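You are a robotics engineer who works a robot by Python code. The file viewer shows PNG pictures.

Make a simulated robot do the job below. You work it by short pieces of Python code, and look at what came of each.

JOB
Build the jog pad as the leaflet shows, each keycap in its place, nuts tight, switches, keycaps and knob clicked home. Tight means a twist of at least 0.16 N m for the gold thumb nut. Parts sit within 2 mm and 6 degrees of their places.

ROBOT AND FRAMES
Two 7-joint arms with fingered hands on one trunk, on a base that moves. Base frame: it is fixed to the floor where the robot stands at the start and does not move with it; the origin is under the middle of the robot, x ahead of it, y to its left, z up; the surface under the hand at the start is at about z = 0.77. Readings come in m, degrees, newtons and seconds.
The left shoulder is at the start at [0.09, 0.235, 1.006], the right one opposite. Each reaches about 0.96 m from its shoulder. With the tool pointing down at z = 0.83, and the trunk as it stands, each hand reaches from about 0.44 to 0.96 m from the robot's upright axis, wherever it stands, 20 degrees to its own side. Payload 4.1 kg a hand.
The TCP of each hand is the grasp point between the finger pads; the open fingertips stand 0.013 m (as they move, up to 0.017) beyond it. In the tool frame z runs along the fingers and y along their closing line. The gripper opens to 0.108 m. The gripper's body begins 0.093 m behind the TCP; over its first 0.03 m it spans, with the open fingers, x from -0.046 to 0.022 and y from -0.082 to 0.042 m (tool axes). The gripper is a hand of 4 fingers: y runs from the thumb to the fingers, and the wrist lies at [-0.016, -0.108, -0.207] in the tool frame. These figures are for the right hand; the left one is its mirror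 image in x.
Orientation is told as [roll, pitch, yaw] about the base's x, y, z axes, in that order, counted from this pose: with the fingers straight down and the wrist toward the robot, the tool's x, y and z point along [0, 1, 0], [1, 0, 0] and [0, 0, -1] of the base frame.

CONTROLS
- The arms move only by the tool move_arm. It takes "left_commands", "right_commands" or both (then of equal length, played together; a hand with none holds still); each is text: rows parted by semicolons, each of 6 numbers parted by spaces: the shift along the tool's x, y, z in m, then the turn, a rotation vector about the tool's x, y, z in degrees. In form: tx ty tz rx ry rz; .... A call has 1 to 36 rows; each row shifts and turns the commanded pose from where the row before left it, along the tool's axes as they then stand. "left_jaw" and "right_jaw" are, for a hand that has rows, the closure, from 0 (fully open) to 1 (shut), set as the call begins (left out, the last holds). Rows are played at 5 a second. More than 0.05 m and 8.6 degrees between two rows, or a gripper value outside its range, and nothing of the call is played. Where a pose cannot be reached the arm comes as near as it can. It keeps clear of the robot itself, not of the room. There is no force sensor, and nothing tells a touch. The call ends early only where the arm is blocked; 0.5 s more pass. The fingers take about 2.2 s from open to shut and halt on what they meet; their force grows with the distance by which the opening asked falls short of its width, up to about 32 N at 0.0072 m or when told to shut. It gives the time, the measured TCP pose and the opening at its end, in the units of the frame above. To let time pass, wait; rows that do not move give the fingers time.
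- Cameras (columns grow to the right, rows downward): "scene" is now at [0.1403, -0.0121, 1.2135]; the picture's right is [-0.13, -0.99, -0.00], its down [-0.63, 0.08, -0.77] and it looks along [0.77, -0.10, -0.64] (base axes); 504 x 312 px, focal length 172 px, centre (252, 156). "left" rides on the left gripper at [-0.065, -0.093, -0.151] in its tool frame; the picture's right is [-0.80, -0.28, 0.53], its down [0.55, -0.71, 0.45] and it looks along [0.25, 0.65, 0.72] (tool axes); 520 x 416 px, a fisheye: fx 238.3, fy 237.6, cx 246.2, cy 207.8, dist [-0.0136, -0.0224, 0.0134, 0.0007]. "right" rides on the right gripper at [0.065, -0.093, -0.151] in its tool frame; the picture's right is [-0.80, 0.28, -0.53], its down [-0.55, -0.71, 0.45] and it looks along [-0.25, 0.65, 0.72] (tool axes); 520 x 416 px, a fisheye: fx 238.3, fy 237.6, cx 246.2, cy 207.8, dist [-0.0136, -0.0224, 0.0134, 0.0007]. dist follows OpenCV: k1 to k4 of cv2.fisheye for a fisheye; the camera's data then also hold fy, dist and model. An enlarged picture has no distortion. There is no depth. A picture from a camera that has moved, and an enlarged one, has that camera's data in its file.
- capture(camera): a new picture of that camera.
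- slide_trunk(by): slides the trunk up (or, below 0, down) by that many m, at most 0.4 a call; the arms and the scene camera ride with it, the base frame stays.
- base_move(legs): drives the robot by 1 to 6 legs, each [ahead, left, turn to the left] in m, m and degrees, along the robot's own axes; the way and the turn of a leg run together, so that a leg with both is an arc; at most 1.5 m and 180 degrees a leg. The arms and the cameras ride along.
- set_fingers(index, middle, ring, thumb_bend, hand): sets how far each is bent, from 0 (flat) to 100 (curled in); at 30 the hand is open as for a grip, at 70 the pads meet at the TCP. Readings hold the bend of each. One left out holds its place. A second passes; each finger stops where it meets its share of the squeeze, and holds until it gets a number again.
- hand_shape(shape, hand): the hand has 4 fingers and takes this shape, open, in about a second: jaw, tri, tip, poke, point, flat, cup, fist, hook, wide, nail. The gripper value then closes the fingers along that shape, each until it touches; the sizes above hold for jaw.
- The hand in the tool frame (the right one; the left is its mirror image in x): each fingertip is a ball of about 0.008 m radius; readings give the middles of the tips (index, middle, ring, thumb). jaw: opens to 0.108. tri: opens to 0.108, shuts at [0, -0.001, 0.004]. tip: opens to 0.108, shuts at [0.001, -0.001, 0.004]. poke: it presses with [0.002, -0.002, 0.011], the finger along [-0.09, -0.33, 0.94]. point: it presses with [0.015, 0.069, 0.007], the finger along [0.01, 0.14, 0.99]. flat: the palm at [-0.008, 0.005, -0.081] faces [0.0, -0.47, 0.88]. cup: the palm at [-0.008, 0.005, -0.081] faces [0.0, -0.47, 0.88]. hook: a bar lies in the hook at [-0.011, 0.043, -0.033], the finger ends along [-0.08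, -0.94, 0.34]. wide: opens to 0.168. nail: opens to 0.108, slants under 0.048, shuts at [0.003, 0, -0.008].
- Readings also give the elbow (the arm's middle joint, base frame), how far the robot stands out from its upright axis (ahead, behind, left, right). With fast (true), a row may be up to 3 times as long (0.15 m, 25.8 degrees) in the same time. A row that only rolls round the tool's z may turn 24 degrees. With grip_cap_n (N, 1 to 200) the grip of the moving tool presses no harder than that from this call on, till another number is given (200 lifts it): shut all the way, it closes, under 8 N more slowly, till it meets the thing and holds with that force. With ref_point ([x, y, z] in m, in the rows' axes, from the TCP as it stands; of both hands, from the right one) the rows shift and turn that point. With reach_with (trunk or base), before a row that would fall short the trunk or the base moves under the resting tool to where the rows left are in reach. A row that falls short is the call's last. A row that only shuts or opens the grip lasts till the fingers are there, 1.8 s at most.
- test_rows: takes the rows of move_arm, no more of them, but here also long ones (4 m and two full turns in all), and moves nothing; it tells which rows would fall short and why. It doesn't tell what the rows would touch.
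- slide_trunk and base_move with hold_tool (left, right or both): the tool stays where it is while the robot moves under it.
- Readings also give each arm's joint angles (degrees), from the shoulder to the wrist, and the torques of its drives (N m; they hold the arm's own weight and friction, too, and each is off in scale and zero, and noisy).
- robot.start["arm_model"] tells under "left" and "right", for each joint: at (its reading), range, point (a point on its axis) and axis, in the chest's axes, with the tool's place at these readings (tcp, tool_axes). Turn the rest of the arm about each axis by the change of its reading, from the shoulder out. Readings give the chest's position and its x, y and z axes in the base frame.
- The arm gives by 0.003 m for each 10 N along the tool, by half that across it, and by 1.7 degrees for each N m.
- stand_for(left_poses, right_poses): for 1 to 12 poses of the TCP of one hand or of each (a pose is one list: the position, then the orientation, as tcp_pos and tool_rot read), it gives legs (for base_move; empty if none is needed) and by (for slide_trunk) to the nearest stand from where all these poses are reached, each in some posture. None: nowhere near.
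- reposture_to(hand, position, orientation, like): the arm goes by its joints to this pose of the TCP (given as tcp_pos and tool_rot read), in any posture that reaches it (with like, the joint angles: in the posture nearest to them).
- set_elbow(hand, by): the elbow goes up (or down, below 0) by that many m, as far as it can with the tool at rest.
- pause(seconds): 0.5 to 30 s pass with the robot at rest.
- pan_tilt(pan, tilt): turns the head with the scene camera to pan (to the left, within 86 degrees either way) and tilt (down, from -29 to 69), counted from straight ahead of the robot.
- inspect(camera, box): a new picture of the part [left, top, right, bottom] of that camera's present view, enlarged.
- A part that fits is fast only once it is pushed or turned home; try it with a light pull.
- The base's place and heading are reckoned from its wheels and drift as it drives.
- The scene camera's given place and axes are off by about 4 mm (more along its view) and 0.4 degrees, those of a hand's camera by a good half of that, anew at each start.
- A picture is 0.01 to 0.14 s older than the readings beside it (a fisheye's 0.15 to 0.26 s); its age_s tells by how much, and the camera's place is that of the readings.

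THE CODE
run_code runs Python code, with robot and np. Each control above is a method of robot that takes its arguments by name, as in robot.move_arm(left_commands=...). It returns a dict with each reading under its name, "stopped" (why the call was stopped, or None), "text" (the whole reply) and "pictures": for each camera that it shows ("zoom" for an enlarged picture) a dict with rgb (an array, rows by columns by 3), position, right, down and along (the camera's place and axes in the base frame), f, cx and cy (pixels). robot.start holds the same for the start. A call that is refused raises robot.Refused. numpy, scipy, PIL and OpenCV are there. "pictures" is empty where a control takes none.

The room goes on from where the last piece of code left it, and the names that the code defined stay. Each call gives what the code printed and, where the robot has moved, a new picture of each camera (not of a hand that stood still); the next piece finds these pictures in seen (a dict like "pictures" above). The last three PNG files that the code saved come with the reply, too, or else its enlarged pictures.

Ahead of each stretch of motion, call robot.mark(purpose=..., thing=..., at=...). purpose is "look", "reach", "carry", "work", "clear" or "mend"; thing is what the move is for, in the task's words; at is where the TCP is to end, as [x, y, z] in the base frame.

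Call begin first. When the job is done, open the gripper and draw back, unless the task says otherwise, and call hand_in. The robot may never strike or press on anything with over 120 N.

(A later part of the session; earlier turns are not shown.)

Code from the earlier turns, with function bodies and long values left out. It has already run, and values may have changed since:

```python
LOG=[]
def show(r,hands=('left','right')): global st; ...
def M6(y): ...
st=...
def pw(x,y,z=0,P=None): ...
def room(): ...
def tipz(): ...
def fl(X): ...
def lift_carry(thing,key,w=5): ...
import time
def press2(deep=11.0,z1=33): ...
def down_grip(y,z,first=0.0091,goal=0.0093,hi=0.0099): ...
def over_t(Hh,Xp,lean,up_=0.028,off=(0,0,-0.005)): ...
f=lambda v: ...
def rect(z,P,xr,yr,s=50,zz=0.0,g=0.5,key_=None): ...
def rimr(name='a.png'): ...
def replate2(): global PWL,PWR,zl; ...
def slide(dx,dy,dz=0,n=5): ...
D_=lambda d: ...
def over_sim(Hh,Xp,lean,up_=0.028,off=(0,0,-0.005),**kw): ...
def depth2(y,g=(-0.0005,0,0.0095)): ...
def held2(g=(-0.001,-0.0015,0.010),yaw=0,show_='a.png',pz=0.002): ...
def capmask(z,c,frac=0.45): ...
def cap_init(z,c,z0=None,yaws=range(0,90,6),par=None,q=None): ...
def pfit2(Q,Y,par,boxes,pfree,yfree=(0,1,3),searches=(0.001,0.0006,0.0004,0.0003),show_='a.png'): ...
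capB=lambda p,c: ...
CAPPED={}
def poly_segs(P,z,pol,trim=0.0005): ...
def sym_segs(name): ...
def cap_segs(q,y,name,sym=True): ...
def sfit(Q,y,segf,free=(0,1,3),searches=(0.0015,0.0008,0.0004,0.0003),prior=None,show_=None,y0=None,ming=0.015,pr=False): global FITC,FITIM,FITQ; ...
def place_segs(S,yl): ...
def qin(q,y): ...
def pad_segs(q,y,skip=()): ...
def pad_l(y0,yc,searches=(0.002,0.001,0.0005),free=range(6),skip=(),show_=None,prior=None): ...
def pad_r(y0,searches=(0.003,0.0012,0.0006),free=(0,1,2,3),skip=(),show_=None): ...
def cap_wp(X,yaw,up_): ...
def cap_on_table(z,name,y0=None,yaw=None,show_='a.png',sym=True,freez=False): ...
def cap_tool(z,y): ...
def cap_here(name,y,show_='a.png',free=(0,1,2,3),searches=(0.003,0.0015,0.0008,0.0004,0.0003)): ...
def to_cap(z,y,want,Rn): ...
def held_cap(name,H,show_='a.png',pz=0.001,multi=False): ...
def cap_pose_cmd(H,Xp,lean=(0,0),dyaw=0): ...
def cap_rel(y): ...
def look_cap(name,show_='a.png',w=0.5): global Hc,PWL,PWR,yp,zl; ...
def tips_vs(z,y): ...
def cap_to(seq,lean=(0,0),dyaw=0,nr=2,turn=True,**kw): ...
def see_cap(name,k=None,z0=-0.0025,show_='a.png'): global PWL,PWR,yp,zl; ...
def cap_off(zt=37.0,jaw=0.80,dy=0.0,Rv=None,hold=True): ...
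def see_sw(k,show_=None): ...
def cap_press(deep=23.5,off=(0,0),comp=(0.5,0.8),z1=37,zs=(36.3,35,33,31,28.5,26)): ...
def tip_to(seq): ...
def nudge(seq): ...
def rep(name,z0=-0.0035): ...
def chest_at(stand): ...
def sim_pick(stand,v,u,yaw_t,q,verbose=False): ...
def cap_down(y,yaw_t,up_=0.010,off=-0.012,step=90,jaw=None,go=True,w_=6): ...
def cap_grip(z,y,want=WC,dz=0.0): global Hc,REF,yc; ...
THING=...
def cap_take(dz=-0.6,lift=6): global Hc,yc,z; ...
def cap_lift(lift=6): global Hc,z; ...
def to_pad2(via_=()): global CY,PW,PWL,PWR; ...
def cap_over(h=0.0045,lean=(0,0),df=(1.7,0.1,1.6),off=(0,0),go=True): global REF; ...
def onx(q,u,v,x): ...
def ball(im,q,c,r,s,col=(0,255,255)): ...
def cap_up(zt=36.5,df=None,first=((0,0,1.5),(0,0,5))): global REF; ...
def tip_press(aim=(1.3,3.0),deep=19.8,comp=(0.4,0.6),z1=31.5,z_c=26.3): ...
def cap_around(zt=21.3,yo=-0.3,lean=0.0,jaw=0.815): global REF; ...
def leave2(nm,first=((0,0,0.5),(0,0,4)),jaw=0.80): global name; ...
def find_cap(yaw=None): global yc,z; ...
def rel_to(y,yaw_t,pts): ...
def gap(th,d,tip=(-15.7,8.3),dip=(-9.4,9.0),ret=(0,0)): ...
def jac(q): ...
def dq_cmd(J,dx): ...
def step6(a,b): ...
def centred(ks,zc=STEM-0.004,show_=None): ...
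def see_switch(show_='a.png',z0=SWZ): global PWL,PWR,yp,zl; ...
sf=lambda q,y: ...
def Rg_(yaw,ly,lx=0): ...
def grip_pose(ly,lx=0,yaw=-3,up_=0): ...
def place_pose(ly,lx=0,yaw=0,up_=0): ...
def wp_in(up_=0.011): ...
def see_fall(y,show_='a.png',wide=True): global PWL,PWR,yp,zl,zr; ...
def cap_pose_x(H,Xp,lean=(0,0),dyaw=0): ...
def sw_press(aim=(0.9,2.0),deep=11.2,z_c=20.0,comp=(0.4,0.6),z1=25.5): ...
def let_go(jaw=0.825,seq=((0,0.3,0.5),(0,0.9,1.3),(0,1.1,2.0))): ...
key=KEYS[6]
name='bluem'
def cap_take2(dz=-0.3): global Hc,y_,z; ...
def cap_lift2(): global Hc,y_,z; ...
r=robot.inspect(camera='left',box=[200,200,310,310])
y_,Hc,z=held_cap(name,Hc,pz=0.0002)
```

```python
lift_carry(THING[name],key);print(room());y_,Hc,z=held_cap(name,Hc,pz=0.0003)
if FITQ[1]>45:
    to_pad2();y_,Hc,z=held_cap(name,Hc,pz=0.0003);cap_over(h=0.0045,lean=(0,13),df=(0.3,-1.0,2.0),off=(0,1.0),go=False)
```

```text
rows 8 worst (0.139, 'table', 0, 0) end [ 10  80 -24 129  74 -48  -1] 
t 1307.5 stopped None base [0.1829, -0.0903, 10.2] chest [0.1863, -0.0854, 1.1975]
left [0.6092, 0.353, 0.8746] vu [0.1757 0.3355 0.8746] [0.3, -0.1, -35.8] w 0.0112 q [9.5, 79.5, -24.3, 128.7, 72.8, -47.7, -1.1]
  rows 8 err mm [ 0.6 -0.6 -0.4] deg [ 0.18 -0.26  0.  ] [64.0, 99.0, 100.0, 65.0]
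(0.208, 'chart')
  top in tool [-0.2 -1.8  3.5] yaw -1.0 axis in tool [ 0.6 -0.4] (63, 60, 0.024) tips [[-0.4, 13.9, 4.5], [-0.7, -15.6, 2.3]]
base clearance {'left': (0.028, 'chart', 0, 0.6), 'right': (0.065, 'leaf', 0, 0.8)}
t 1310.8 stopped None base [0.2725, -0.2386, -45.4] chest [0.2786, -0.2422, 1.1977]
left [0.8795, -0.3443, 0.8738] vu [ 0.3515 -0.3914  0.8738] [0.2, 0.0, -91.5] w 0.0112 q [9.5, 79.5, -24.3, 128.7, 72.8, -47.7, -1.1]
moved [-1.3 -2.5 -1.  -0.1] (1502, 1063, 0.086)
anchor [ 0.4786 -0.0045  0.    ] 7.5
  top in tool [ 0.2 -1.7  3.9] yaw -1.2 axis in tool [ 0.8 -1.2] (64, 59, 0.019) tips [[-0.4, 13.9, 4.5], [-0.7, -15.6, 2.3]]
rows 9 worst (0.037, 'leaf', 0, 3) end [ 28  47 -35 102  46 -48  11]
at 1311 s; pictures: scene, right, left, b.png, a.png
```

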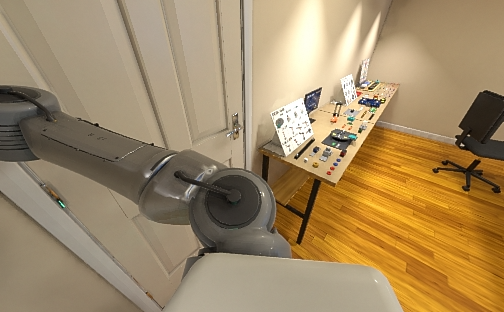

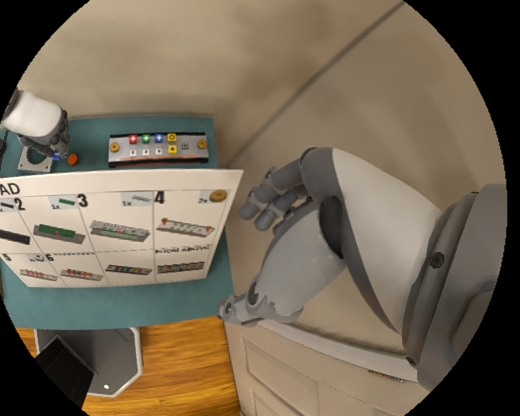

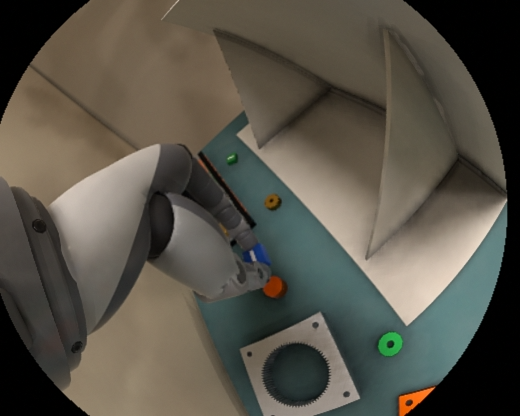

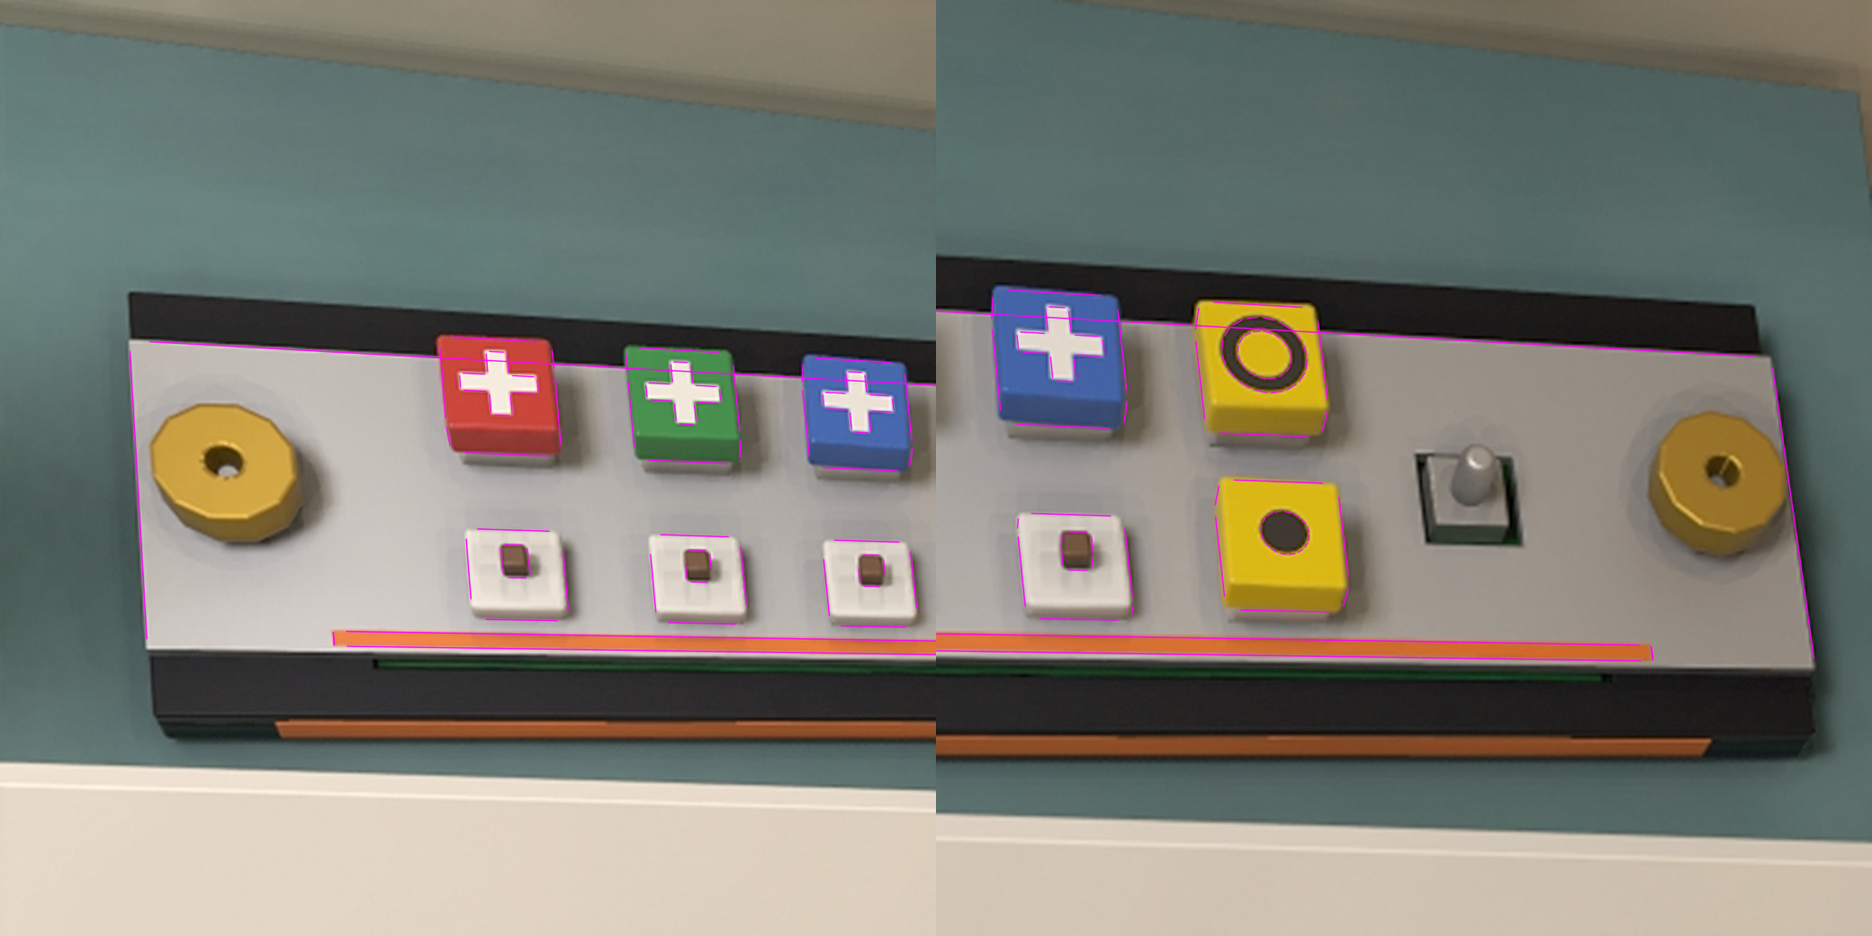

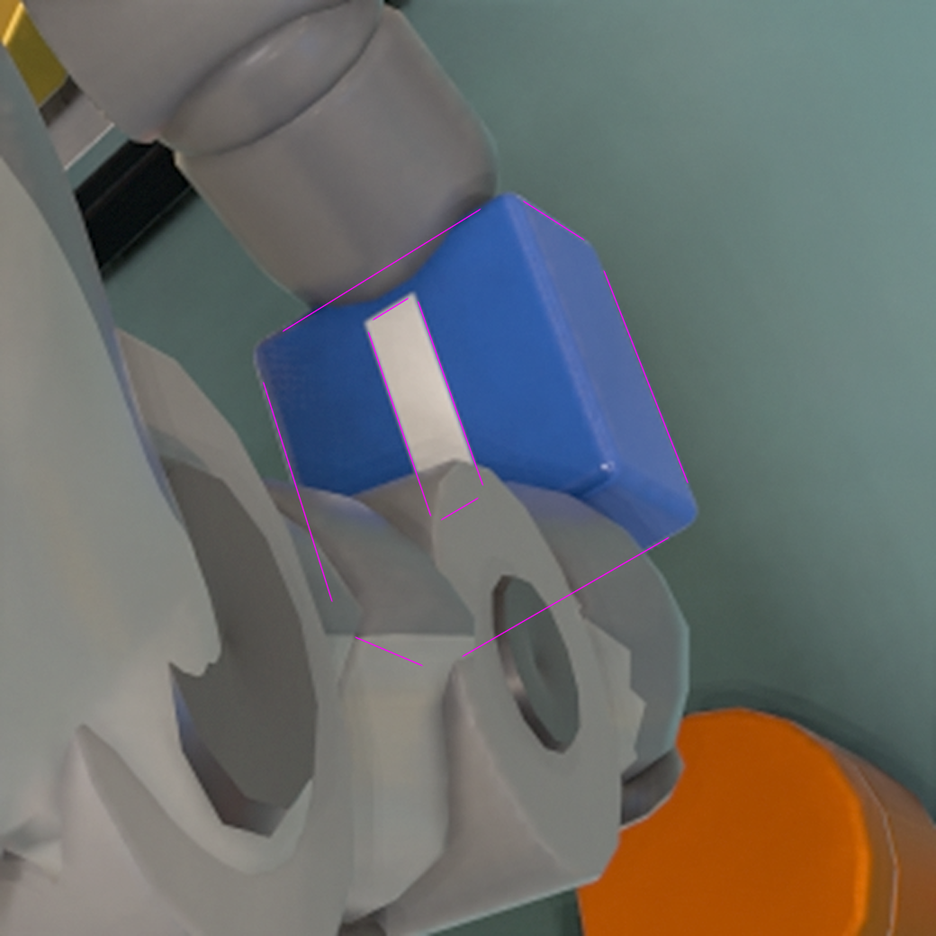

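```python
Hc=(np.array([-0.2,-1.9,3.3])/1000,Hc[1])
cap_over(h=0.0045,lean=(0,13),df=(0.3,-1.0,1.6),off=(0,1.0));centred([5,7])
```

```text
rows 9 worst (0.037, 'leaf', 0, 3) end [ 28  47 -35 102  46 -48  11] 
t 1313.5 stopped None base [0.2725, -0.2385, -45.3] chest [0.2793, -0.2437, 1.1977]
left [0.9395, -0.5526, 0.8176] vu [ 0.3854 -0.6036  0.8176] [0.7, -11.9, -78.9] w 0.0108 q [27.8, 47.5, -35.2, 102.3, 46.5, -47.0, 10.0]
  rows 9 err mm [0.8 0.1 1.7] deg [-0.17 -0.23 -0.18] [64.0, 99.0, 100.0, 65.0]
  CAP [-1.11 -1.37  3.58] yaw 0.2 axis [ 0.1 13.1] | mono [-1.05 -1.48  3.45] (62, 59, 0.028) right dx,dy [0.04 0.2 ] (69, 59, 0.041) dz 0.25 top in tool [ 0.3 -1.4  4. ] pad (923, 841, 0.069)
  F [0. 0. 0.] tips [[-15.9, -14.6, 27.4], [-17.4, 15.1, 23.7]]
  tool in plate [-16.39   0.33  29.09] cmd [-15.1    3.02  27.86] diff [-1.28 -2.68  1.23] PWL [ 1.98  2.35 -0.28] [10.07 -0.17 -0.04]
(0.057, 'leaf')
5 switch [-0.02  0.04] yaw 0.1 (64, 60) | [0.77 0.12] yaw 0.9 (53, 34)
7 ydot [0.02 0.03] yaw -1.7 (35, 31) | [0.11 0.07] yaw -1.8 (59, 54)
at 1314 s; pictures: scene, left, a.png
```

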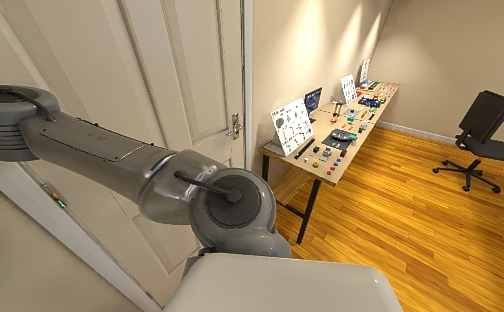

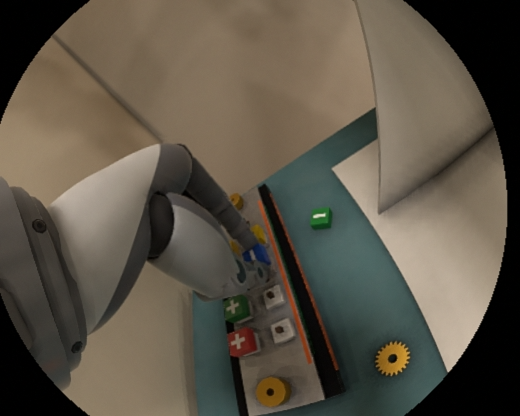

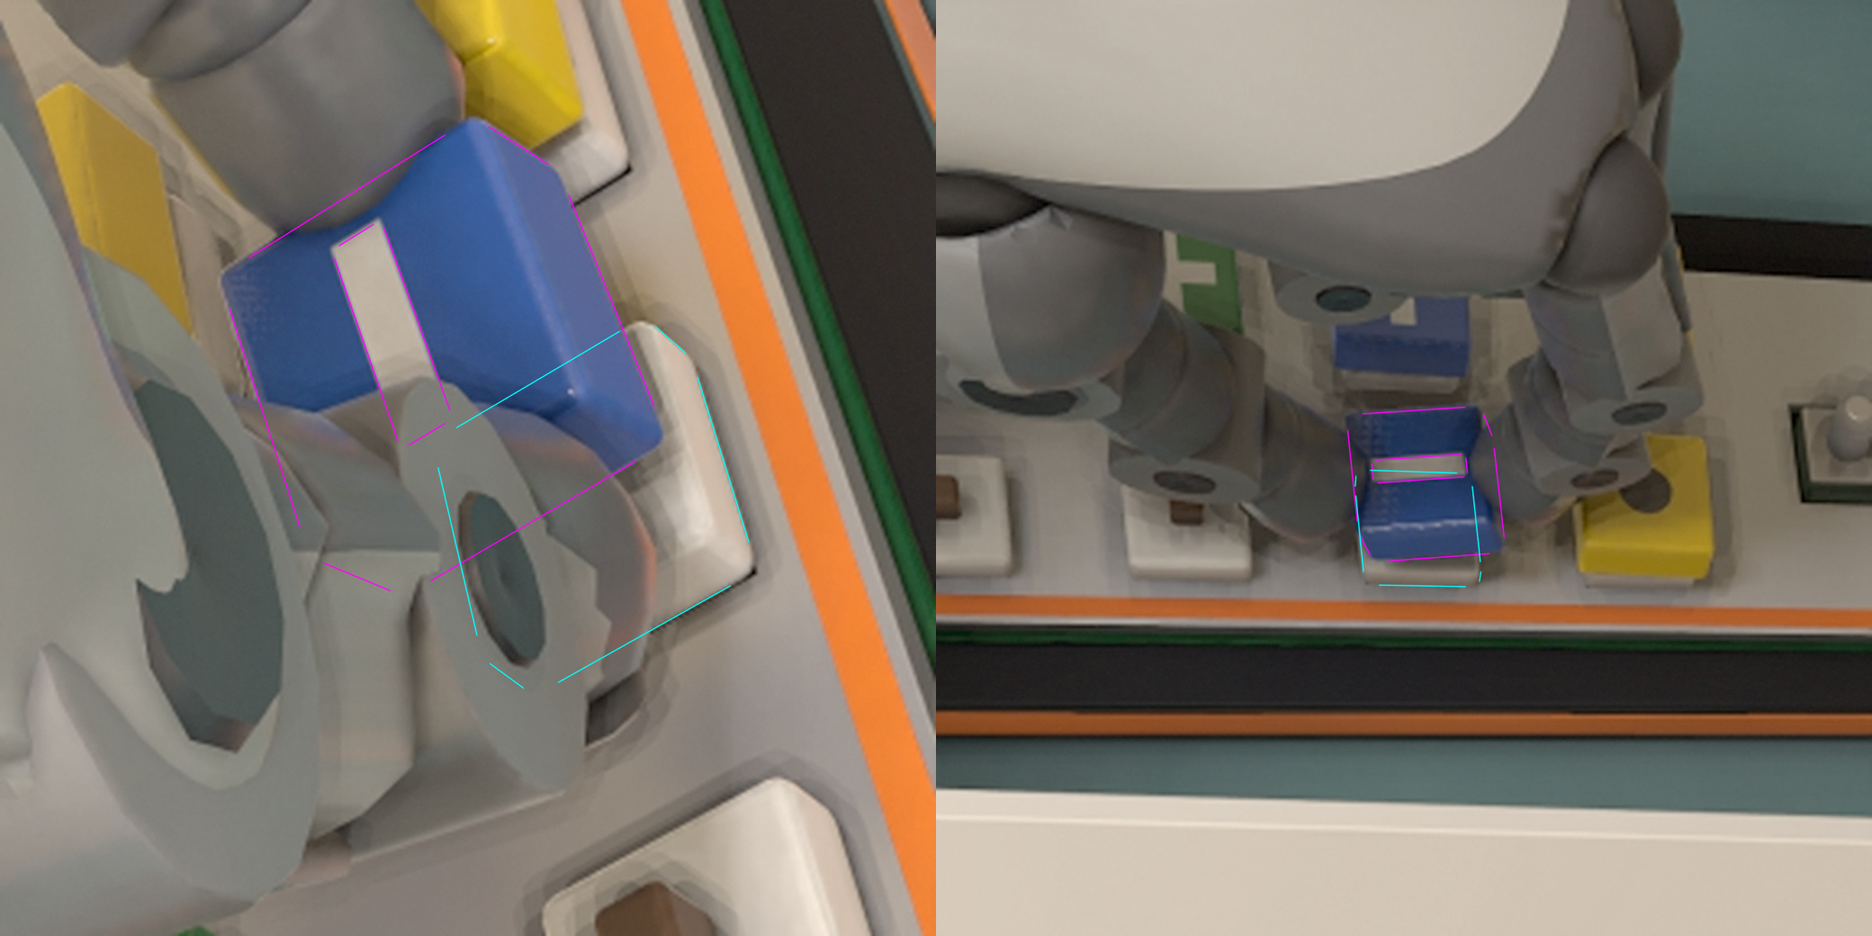

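```python
cap_to([(-0.3,0.2,3.1),(0.1,1.0,1.9),(0.1,0.9,0.7),(0.1,0.8,0.0)],lean=(0,13));time.sleep(0.5);look_cap(name)
```

```text
t 1314.6 stopped None base [0.2725, -0.2385, -45.3] chest [0.2793, -0.2437, 1.1977]
left [0.9409, -0.5516, 0.8142] vu [ 0.3869 -0.6028  0.8142] [0.9, -11.6, -79.1] w 0.0108 q [27.7, 47.5, -35.4, 102.2, 46.2, -47.1, 9.9]
  rows 4 err mm [ 1.4 -1.2  1.9] deg [-0.19 -0.24 -0.16] [64.0, 99.0, 100.0, 65.0]
  CAP [0.06 0.34 1.86] yaw 0.3 axis [-0.2 12.3] | mono [0.09 0.27 1.78] (62, 58, 0.025) right dx,dy [-0.01  0.12] (69, 60, 0.039) dz 0.16 top in tool [ 0.3 -1.4  4. ] pad (904, 815, 0.068)
  F [0.5 1.4 2.3] tips [[-14.9, -13.0, 25.6], [-16.3, 16.7, 22.1]]
  tool in plate [-15.31   1.92  27.4 ] cmd [-13.93   5.11  24.28] diff [-1.38 -3.19  3.11] PWL [ 1.62  2.31 -1.59] [10.06 -0.11 -0.06]
at 1315 s; pictures: scene, left, a.png
```

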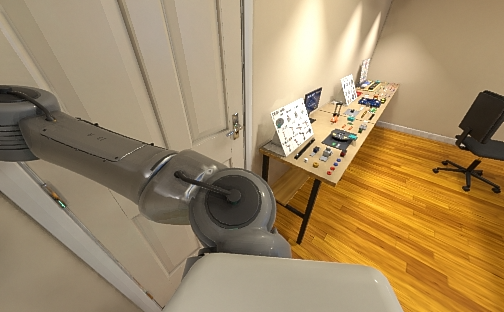

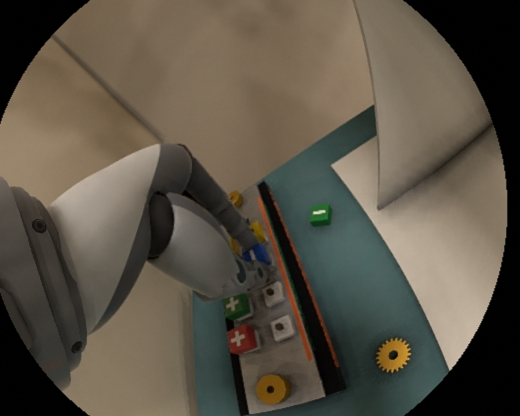

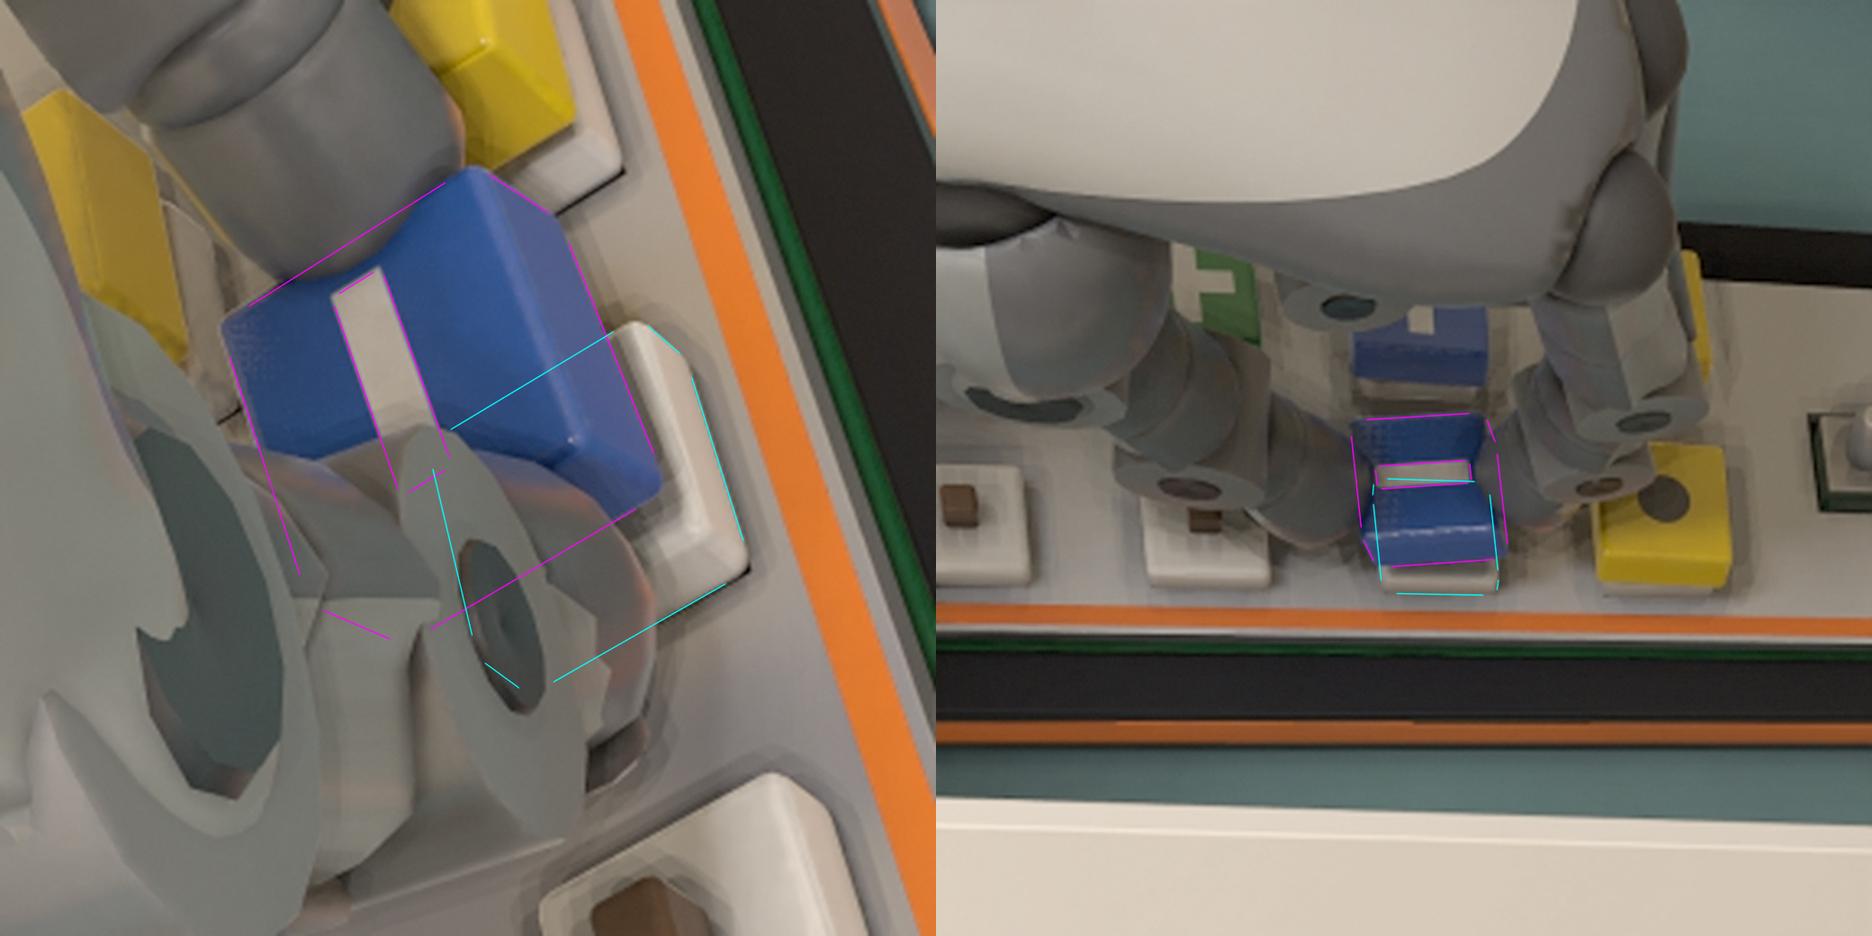

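```python
nudge([(0,0,-1.4),(0,0,-2.5)]);time.sleep(0.5);look_cap(name)
```

```text
t 1315.2 stopped None base [0.2725, -0.2385, -45.3] chest [0.2793, -0.2438, 1.1977]
left [0.94, -0.5521, 0.8103] vu [ 0.3859 -0.6031  0.8103] [0.9, -11.6, -79.1] w 0.0107 q [27.6, 47.3, -35.4, 101.9, 46.1, -46.9, 9.8]
  rows 2 err mm [ 0.5 -1.7  0.5] deg [-0.19 -0.24 -0.16] [63.0, 99.0, 100.0, 66.0]
  CAP [-0.07  0.1  -0.25] yaw 0.2 axis [-0.3 12.7] | mono [-0.06  0.07 -0.28] (62, 59, 0.025) right dx,dy [0.   0.05] (69, 59, 0.037) dz 0.07 top in tool [ 0.3 -1.4  4. ] pad (906, 791, 0.064)
  F [-0.1 -0.   2.1] tips [[-15.3, -13.8, 23.2], [-15.9, 15.4, 19.0]]
  tool in plate [-15.44   1.72  25.25] cmd [-13.93   5.11  21.78] diff [-1.51 -3.39  3.47] PWL [ 1.87  1.16 -3.38] [10.01 -0.17 -0.11]
at 1315 s; pictures: scene, a.png
```

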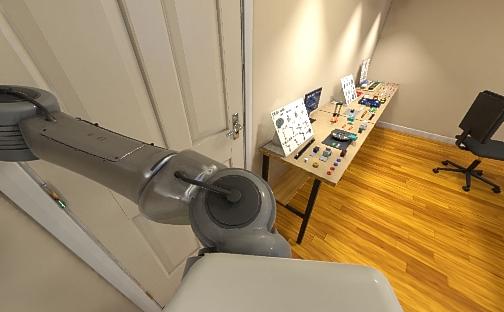

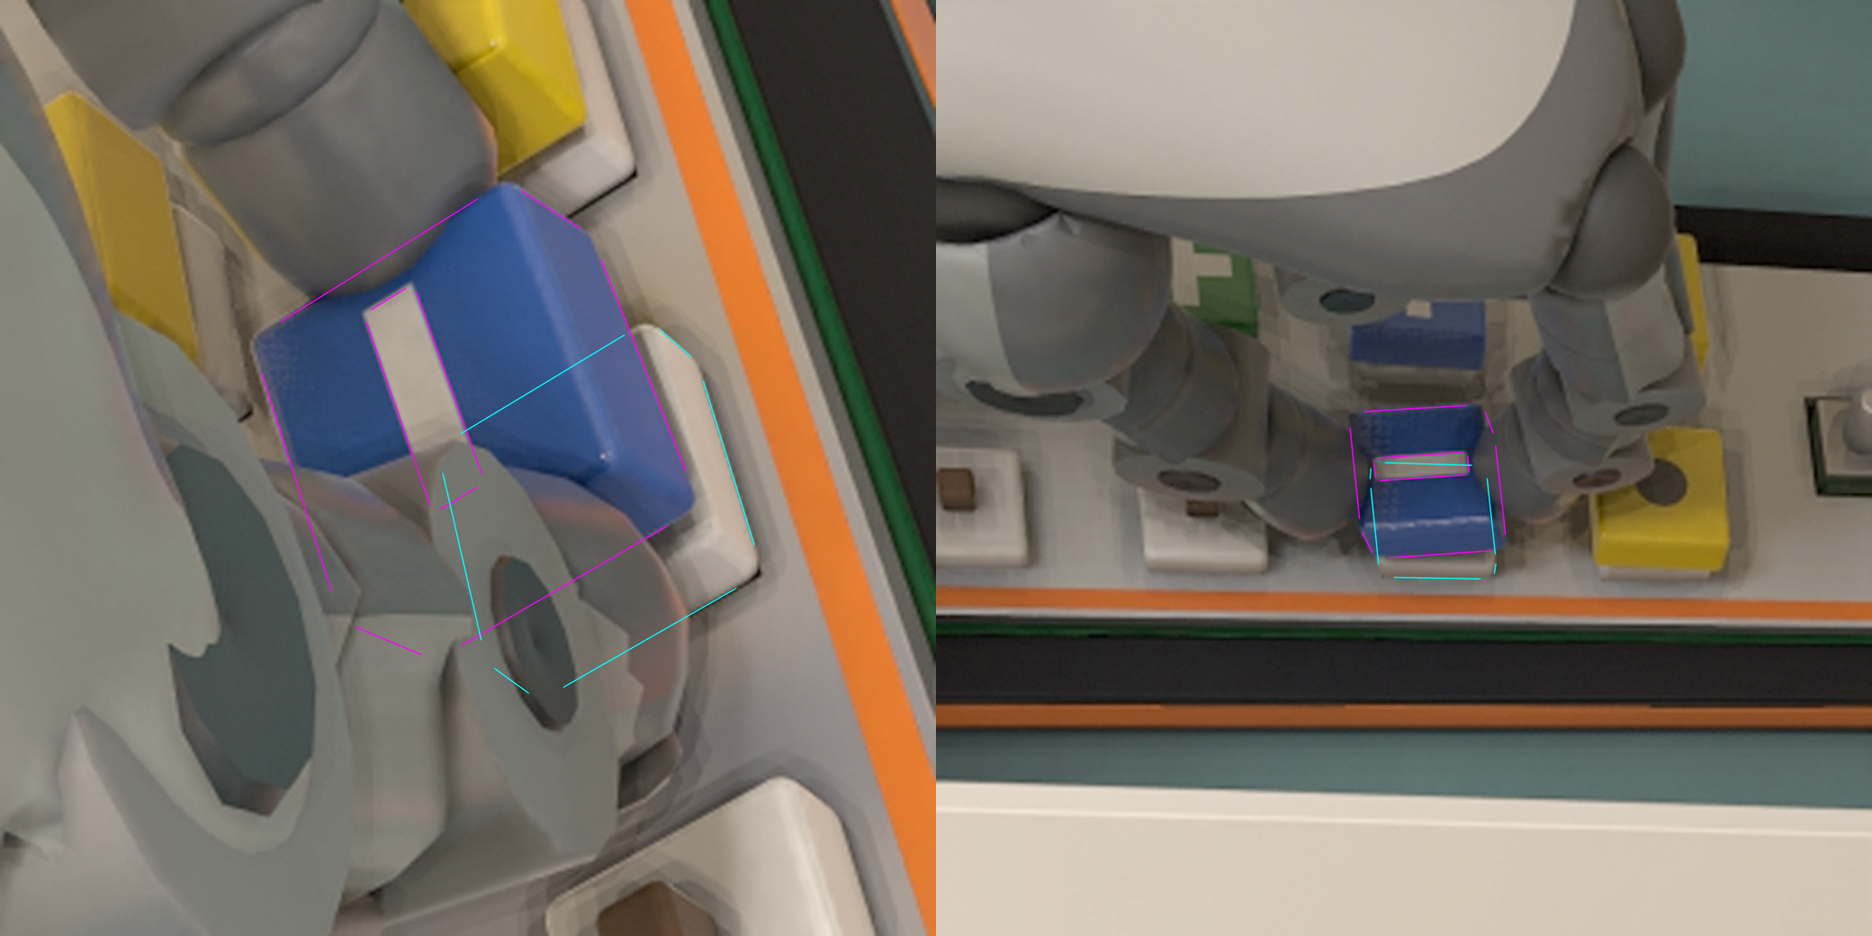

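```python
let_go(jaw=0.825,seq=((0,0.2,0.2),(0,0.7,1.0),(0,0.9,1.7)))
```

```text
t 1317.1 stopped None base [0.2725, -0.2385, -45.3] chest [0.2793, -0.2437, 1.1977]
left [0.9386, -0.5512, 0.812] vu [ 0.3847 -0.6021  0.812 ] [0.9, -11.5, -79.1] w 0.0196 q [27.5, 47.5, -35.3, 102.2, 46.1, -47.0, 9.9]
  rows 3 err mm [-0.7 -1.7  0.5] deg [-0.09 -0.22 -0.16] [61.0, 97.0, 98.0, 63.0]
  cap 6 [-0.06  0.13 -2.85] yaw -1.1 axis [1.  0.6] (172, 159, 0.03)
  tool in plate [-15.71   3.    25.22] cmd [-13.93   6.01  23.48] diff [-1.78 -3.01  1.74] PWL [ 1.46  1.04 -0.67] [10.01 -0.01 -0.12]
  tips [[0.6, -16.3, 23.8], [0.5, 21.1, 18.6]] F [-0.1 -0.9 -1.1]
[[0.9, 18.7, 5.2], [1.5, -19.0, 3.0]]
at 1317 s; pictures: scene, left, a.png
```

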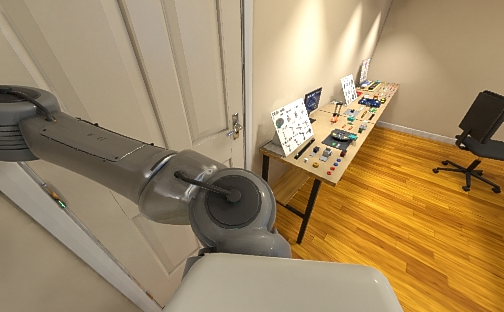

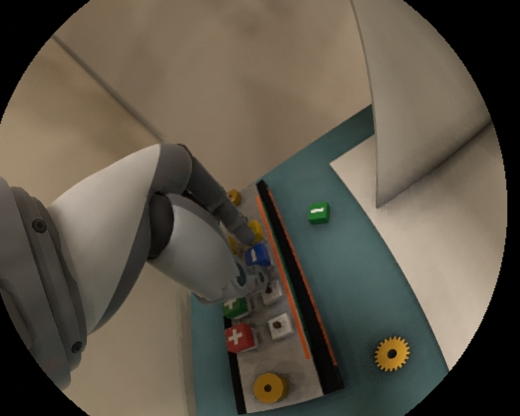

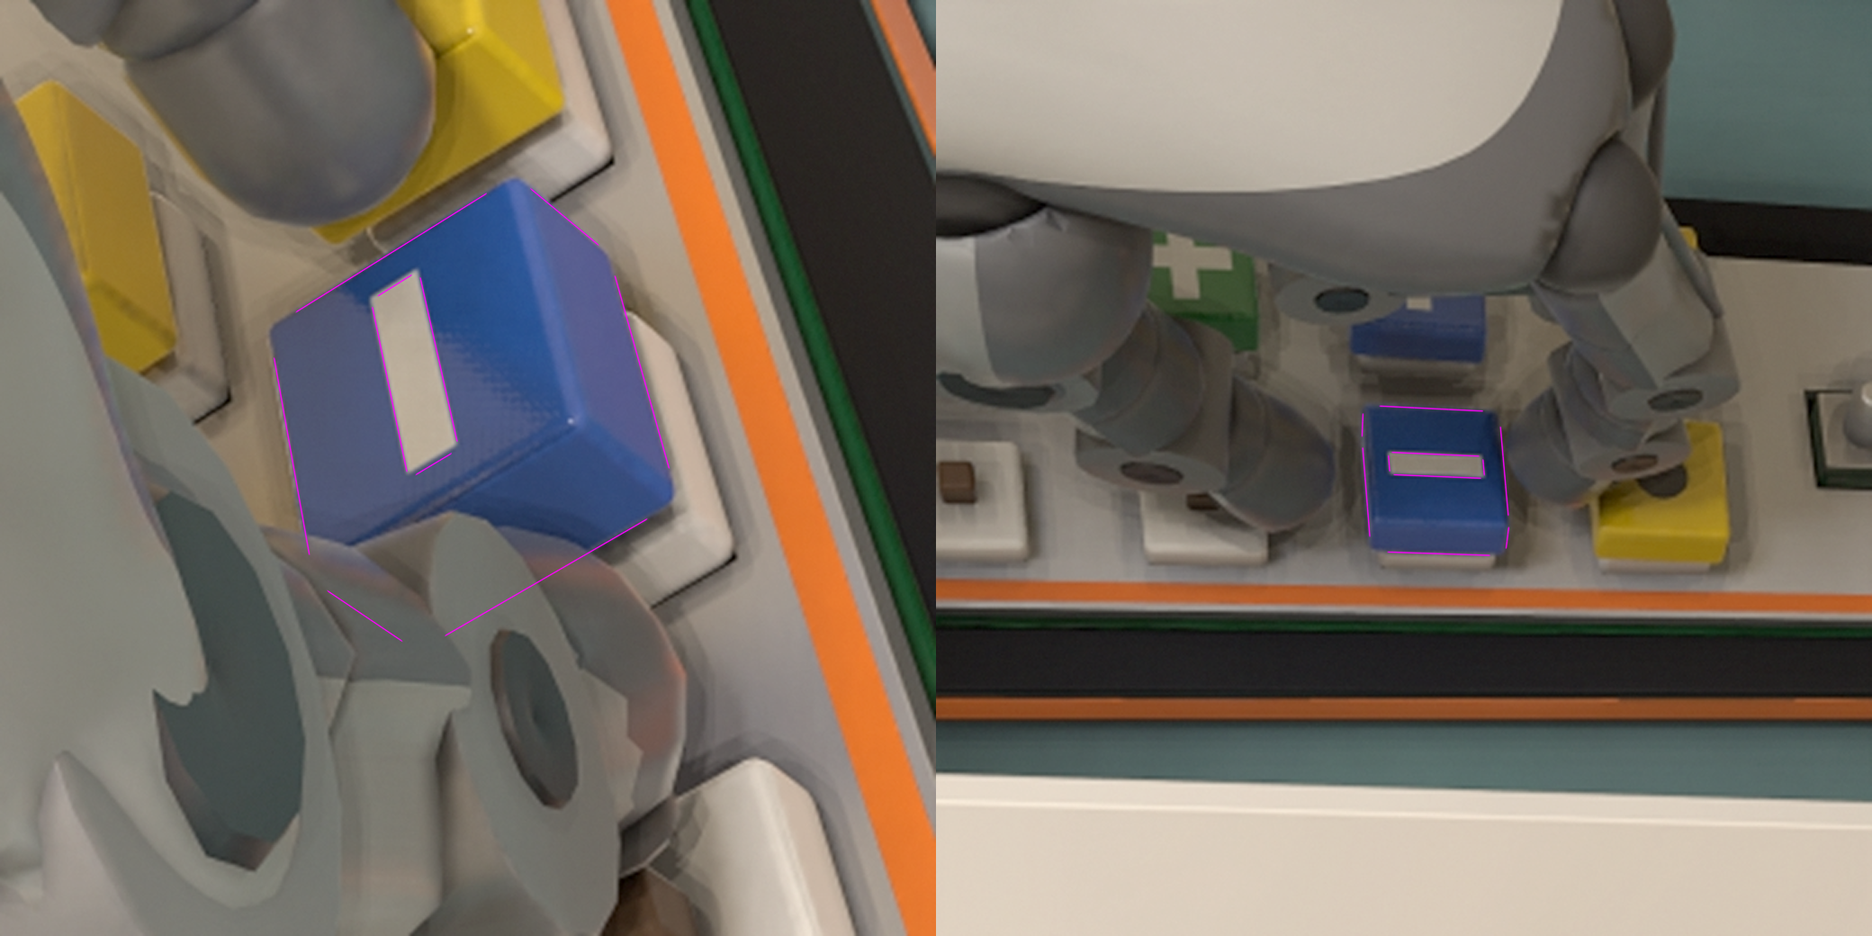

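```python
cap_up(df=np.array([-1.7,-3.0,1.5]));print(np.round(np.array(st['left_fingertips'])[[0,3]]*1000,1).tolist());centred([5,7])
```

```text
t 1318.7 stopped None base [0.2725, -0.2385, -45.3] chest [0.2794, -0.2441, 1.1977]
left [0.9433, -0.5452, 0.8232] vu [ 0.3901 -0.5967  0.8232] [0.2, 0.2, -79.6] w 0.0179 q [35.5, 49.1, -39.1, 100.0, 53.9, -59.2, 10.0]
  rows 6 err mm [ 1.3 -1.2  0.2] deg [ 0.23 -0.16  0.35] [62.0, 93.0, 95.0, 64.0]
t 1320.0 stopped None base [0.2725, -0.2385, -45.3] chest [0.2794, -0.2439, 1.1977]
left [0.9431, -0.5454, 0.8235] vu [ 0.3899 -0.5969  0.8235] [0.2, 0.2, -79.6] w 0.0 q [35.6, 49.1, -39.1, 100.0, 53.9, -59.2, 10.0]
   [70.0, 95.0, 97.0, 70.0] [[-0.0027, 0.001, 0.0041], [0.0094, -0.0036, -0.0553], [0.0272, -0.0086, -0.0619], [-0.0012, -0.0078, 0.004]]
  cap 6 [-0.03  0.17 -2.64] yaw -0.9 axis [0.3 0.5] (119, 104, 0.036)
  tool in plate [-11.62   8.04  37.24] cmd [-10.3  11.   35. ] diff [-1.32 -2.96  2.24] PWL [ 1.99  2.24 -1.02] [ 9.99 -0.12 -0.13]
  tips [[0.7, 7.0, 33.1], [2.1, 15.9, 33.3]] F [0. 0. 0.]
[[-2.7, 1.0, 4.1], [-1.2, -7.8, 4.0]]
5 switch [-0.01  0.02] yaw 0.0 (64, 63) | [0.01 0.05] yaw 0.1 (64, 62)
7 ydot [-0.    0.01] yaw -1.7 (61, 59) | [ 0.01 -0.03] yaw -1.8 (80, 80)
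at 1328 s; pictures: scene, left, a.png
```

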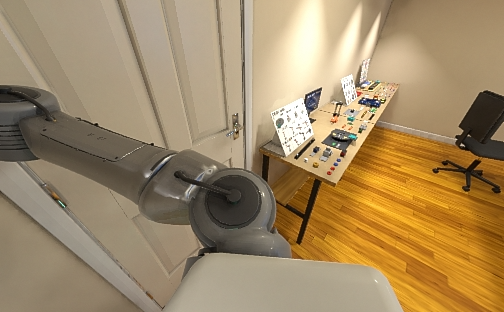

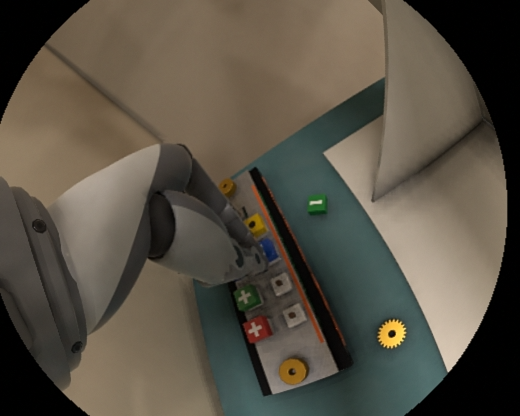

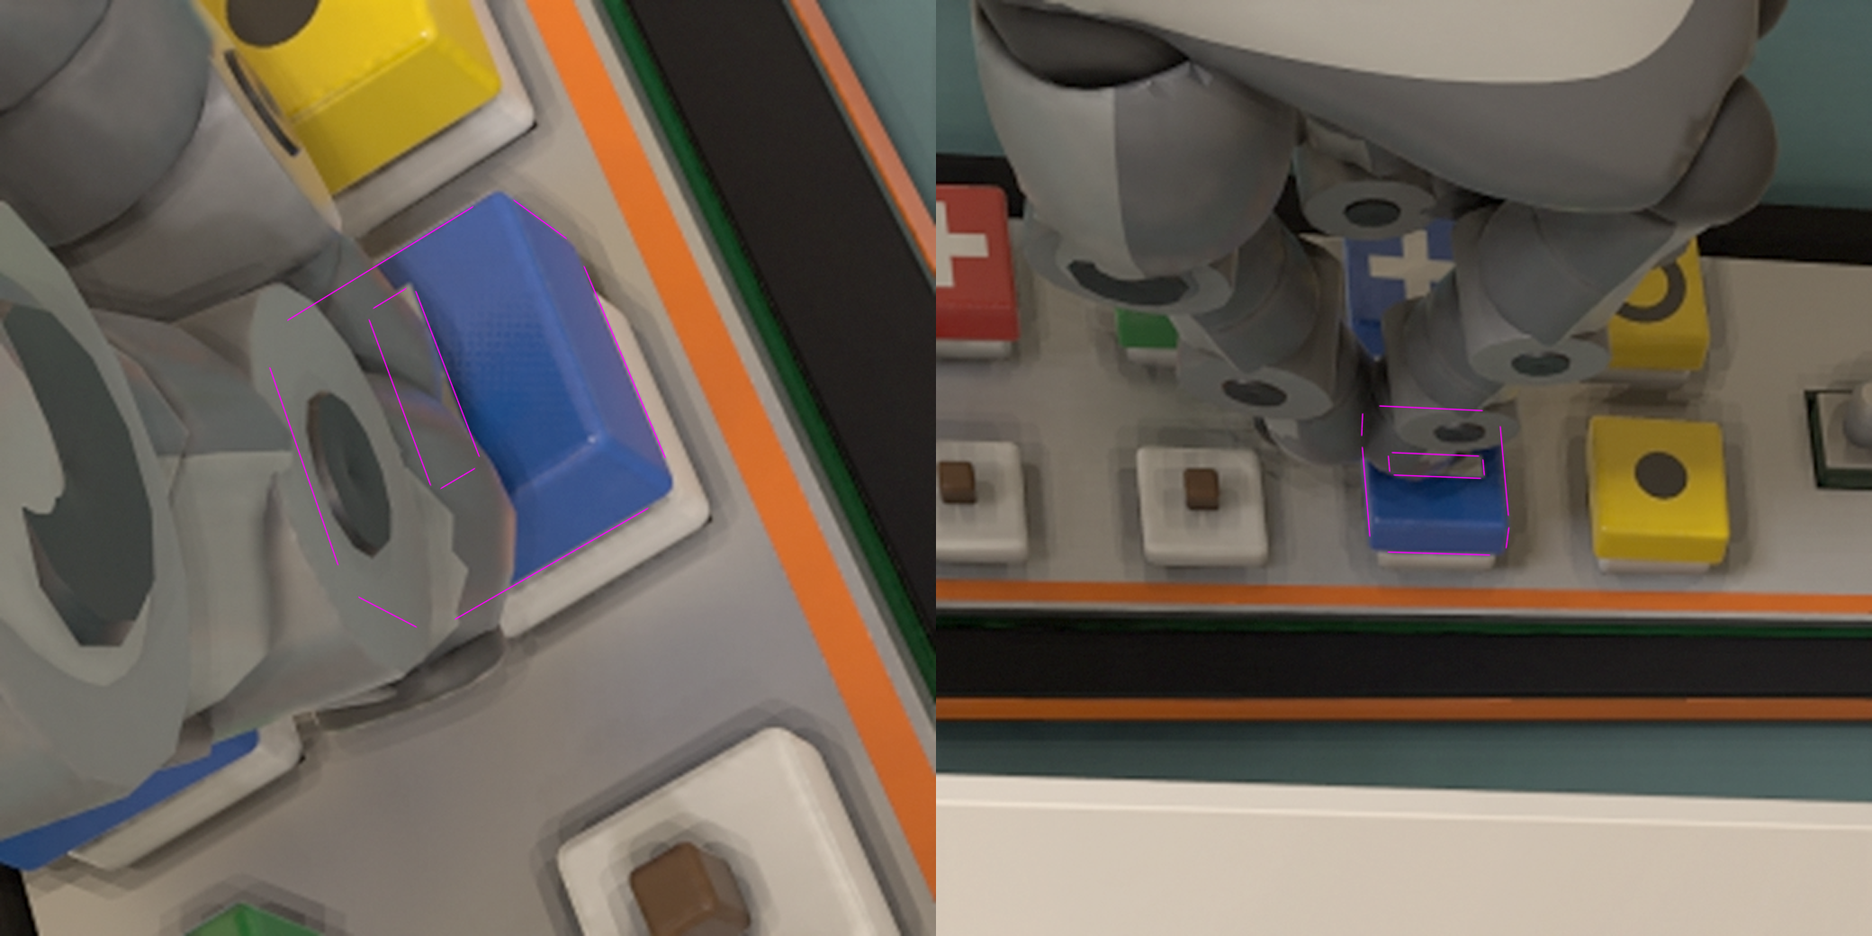

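```python
def press_home(k,aim=(1.2,2.7),deep=18.3,others=()):
    show(robot.pause(seconds=0.5),());print(np.round(np.array(st['left_fingertips'])[[0,3]]*1000,1).tolist(),np.round(tipz()-np.r_[key,0]*1000,1).tolist())
    robot.mark(purpose='work',thing=THING[name],at=fl(pw(*key,0.024)))
    tip_press(aim=aim,deep=deep);rep(name);CAPPED[k]=name;centred([k,*others])
press_home(6,others=(7,5))
```

```text
t 1328.5 stopped None base [0.2725, -0.2385, -45.3] chest [0.2794, -0.2439, 1.1977]
[[-1.9, 5.9, 5.3], [-1.9, -5.0, 3.9]] [[1.5, 2.2, 31.9], [1.4, 13.0, 33.4]]
t 1331.6 stopped None base [0.2725, -0.2385, -45.3] chest [0.2794, -0.2438, 1.1977]
left [0.9415, -0.5428, 0.8233] vu [ 0.3886 -0.5941  0.8233] [0.2, 0.2, -79.6] w 0.0 q [35.4, 49.1, -39.0, 100.2, 53.8, -59.2, 10.1]
  rows 12 err mm [-0.1  0.7  0.7] deg [ 0.23 -0.16  0.35] [69.0, 93.0, 95.0, 70.0]
  cap 6 [-0.    0.08 -3.95] yaw -1.4 axis [-0.5  0.7] (118, 108, 0.045)
  tool in plate [-12.39   8.66  36.5 ] cmd [-10.6  11.5  34.6] diff [-1.79 -2.84  1.9 ] PWL [ 1.99  2.3  -0.21] [ 9.96 -0.1  -0.04]
  tips [[1.0, 6.0, 33.1], [2.1, 17.0, 33.3]] F [-0.   0.2  0.3]
6 bluem [-0.07  0.12] yaw -1.3 (49, 42) | [-0.13  0.17] yaw -1.2 (64, 58)
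7 ydot [-0.02 -0.04] yaw -1.8 (59, 56) | [ 0.01 -0.02] yaw -1.8 (80, 80)
5 switch [0.05 0.04] yaw 0.1 (64, 63) | [0.03 0.06] yaw -0.0 (64, 60)
at 1347 s; pictures: scene, a.png
```

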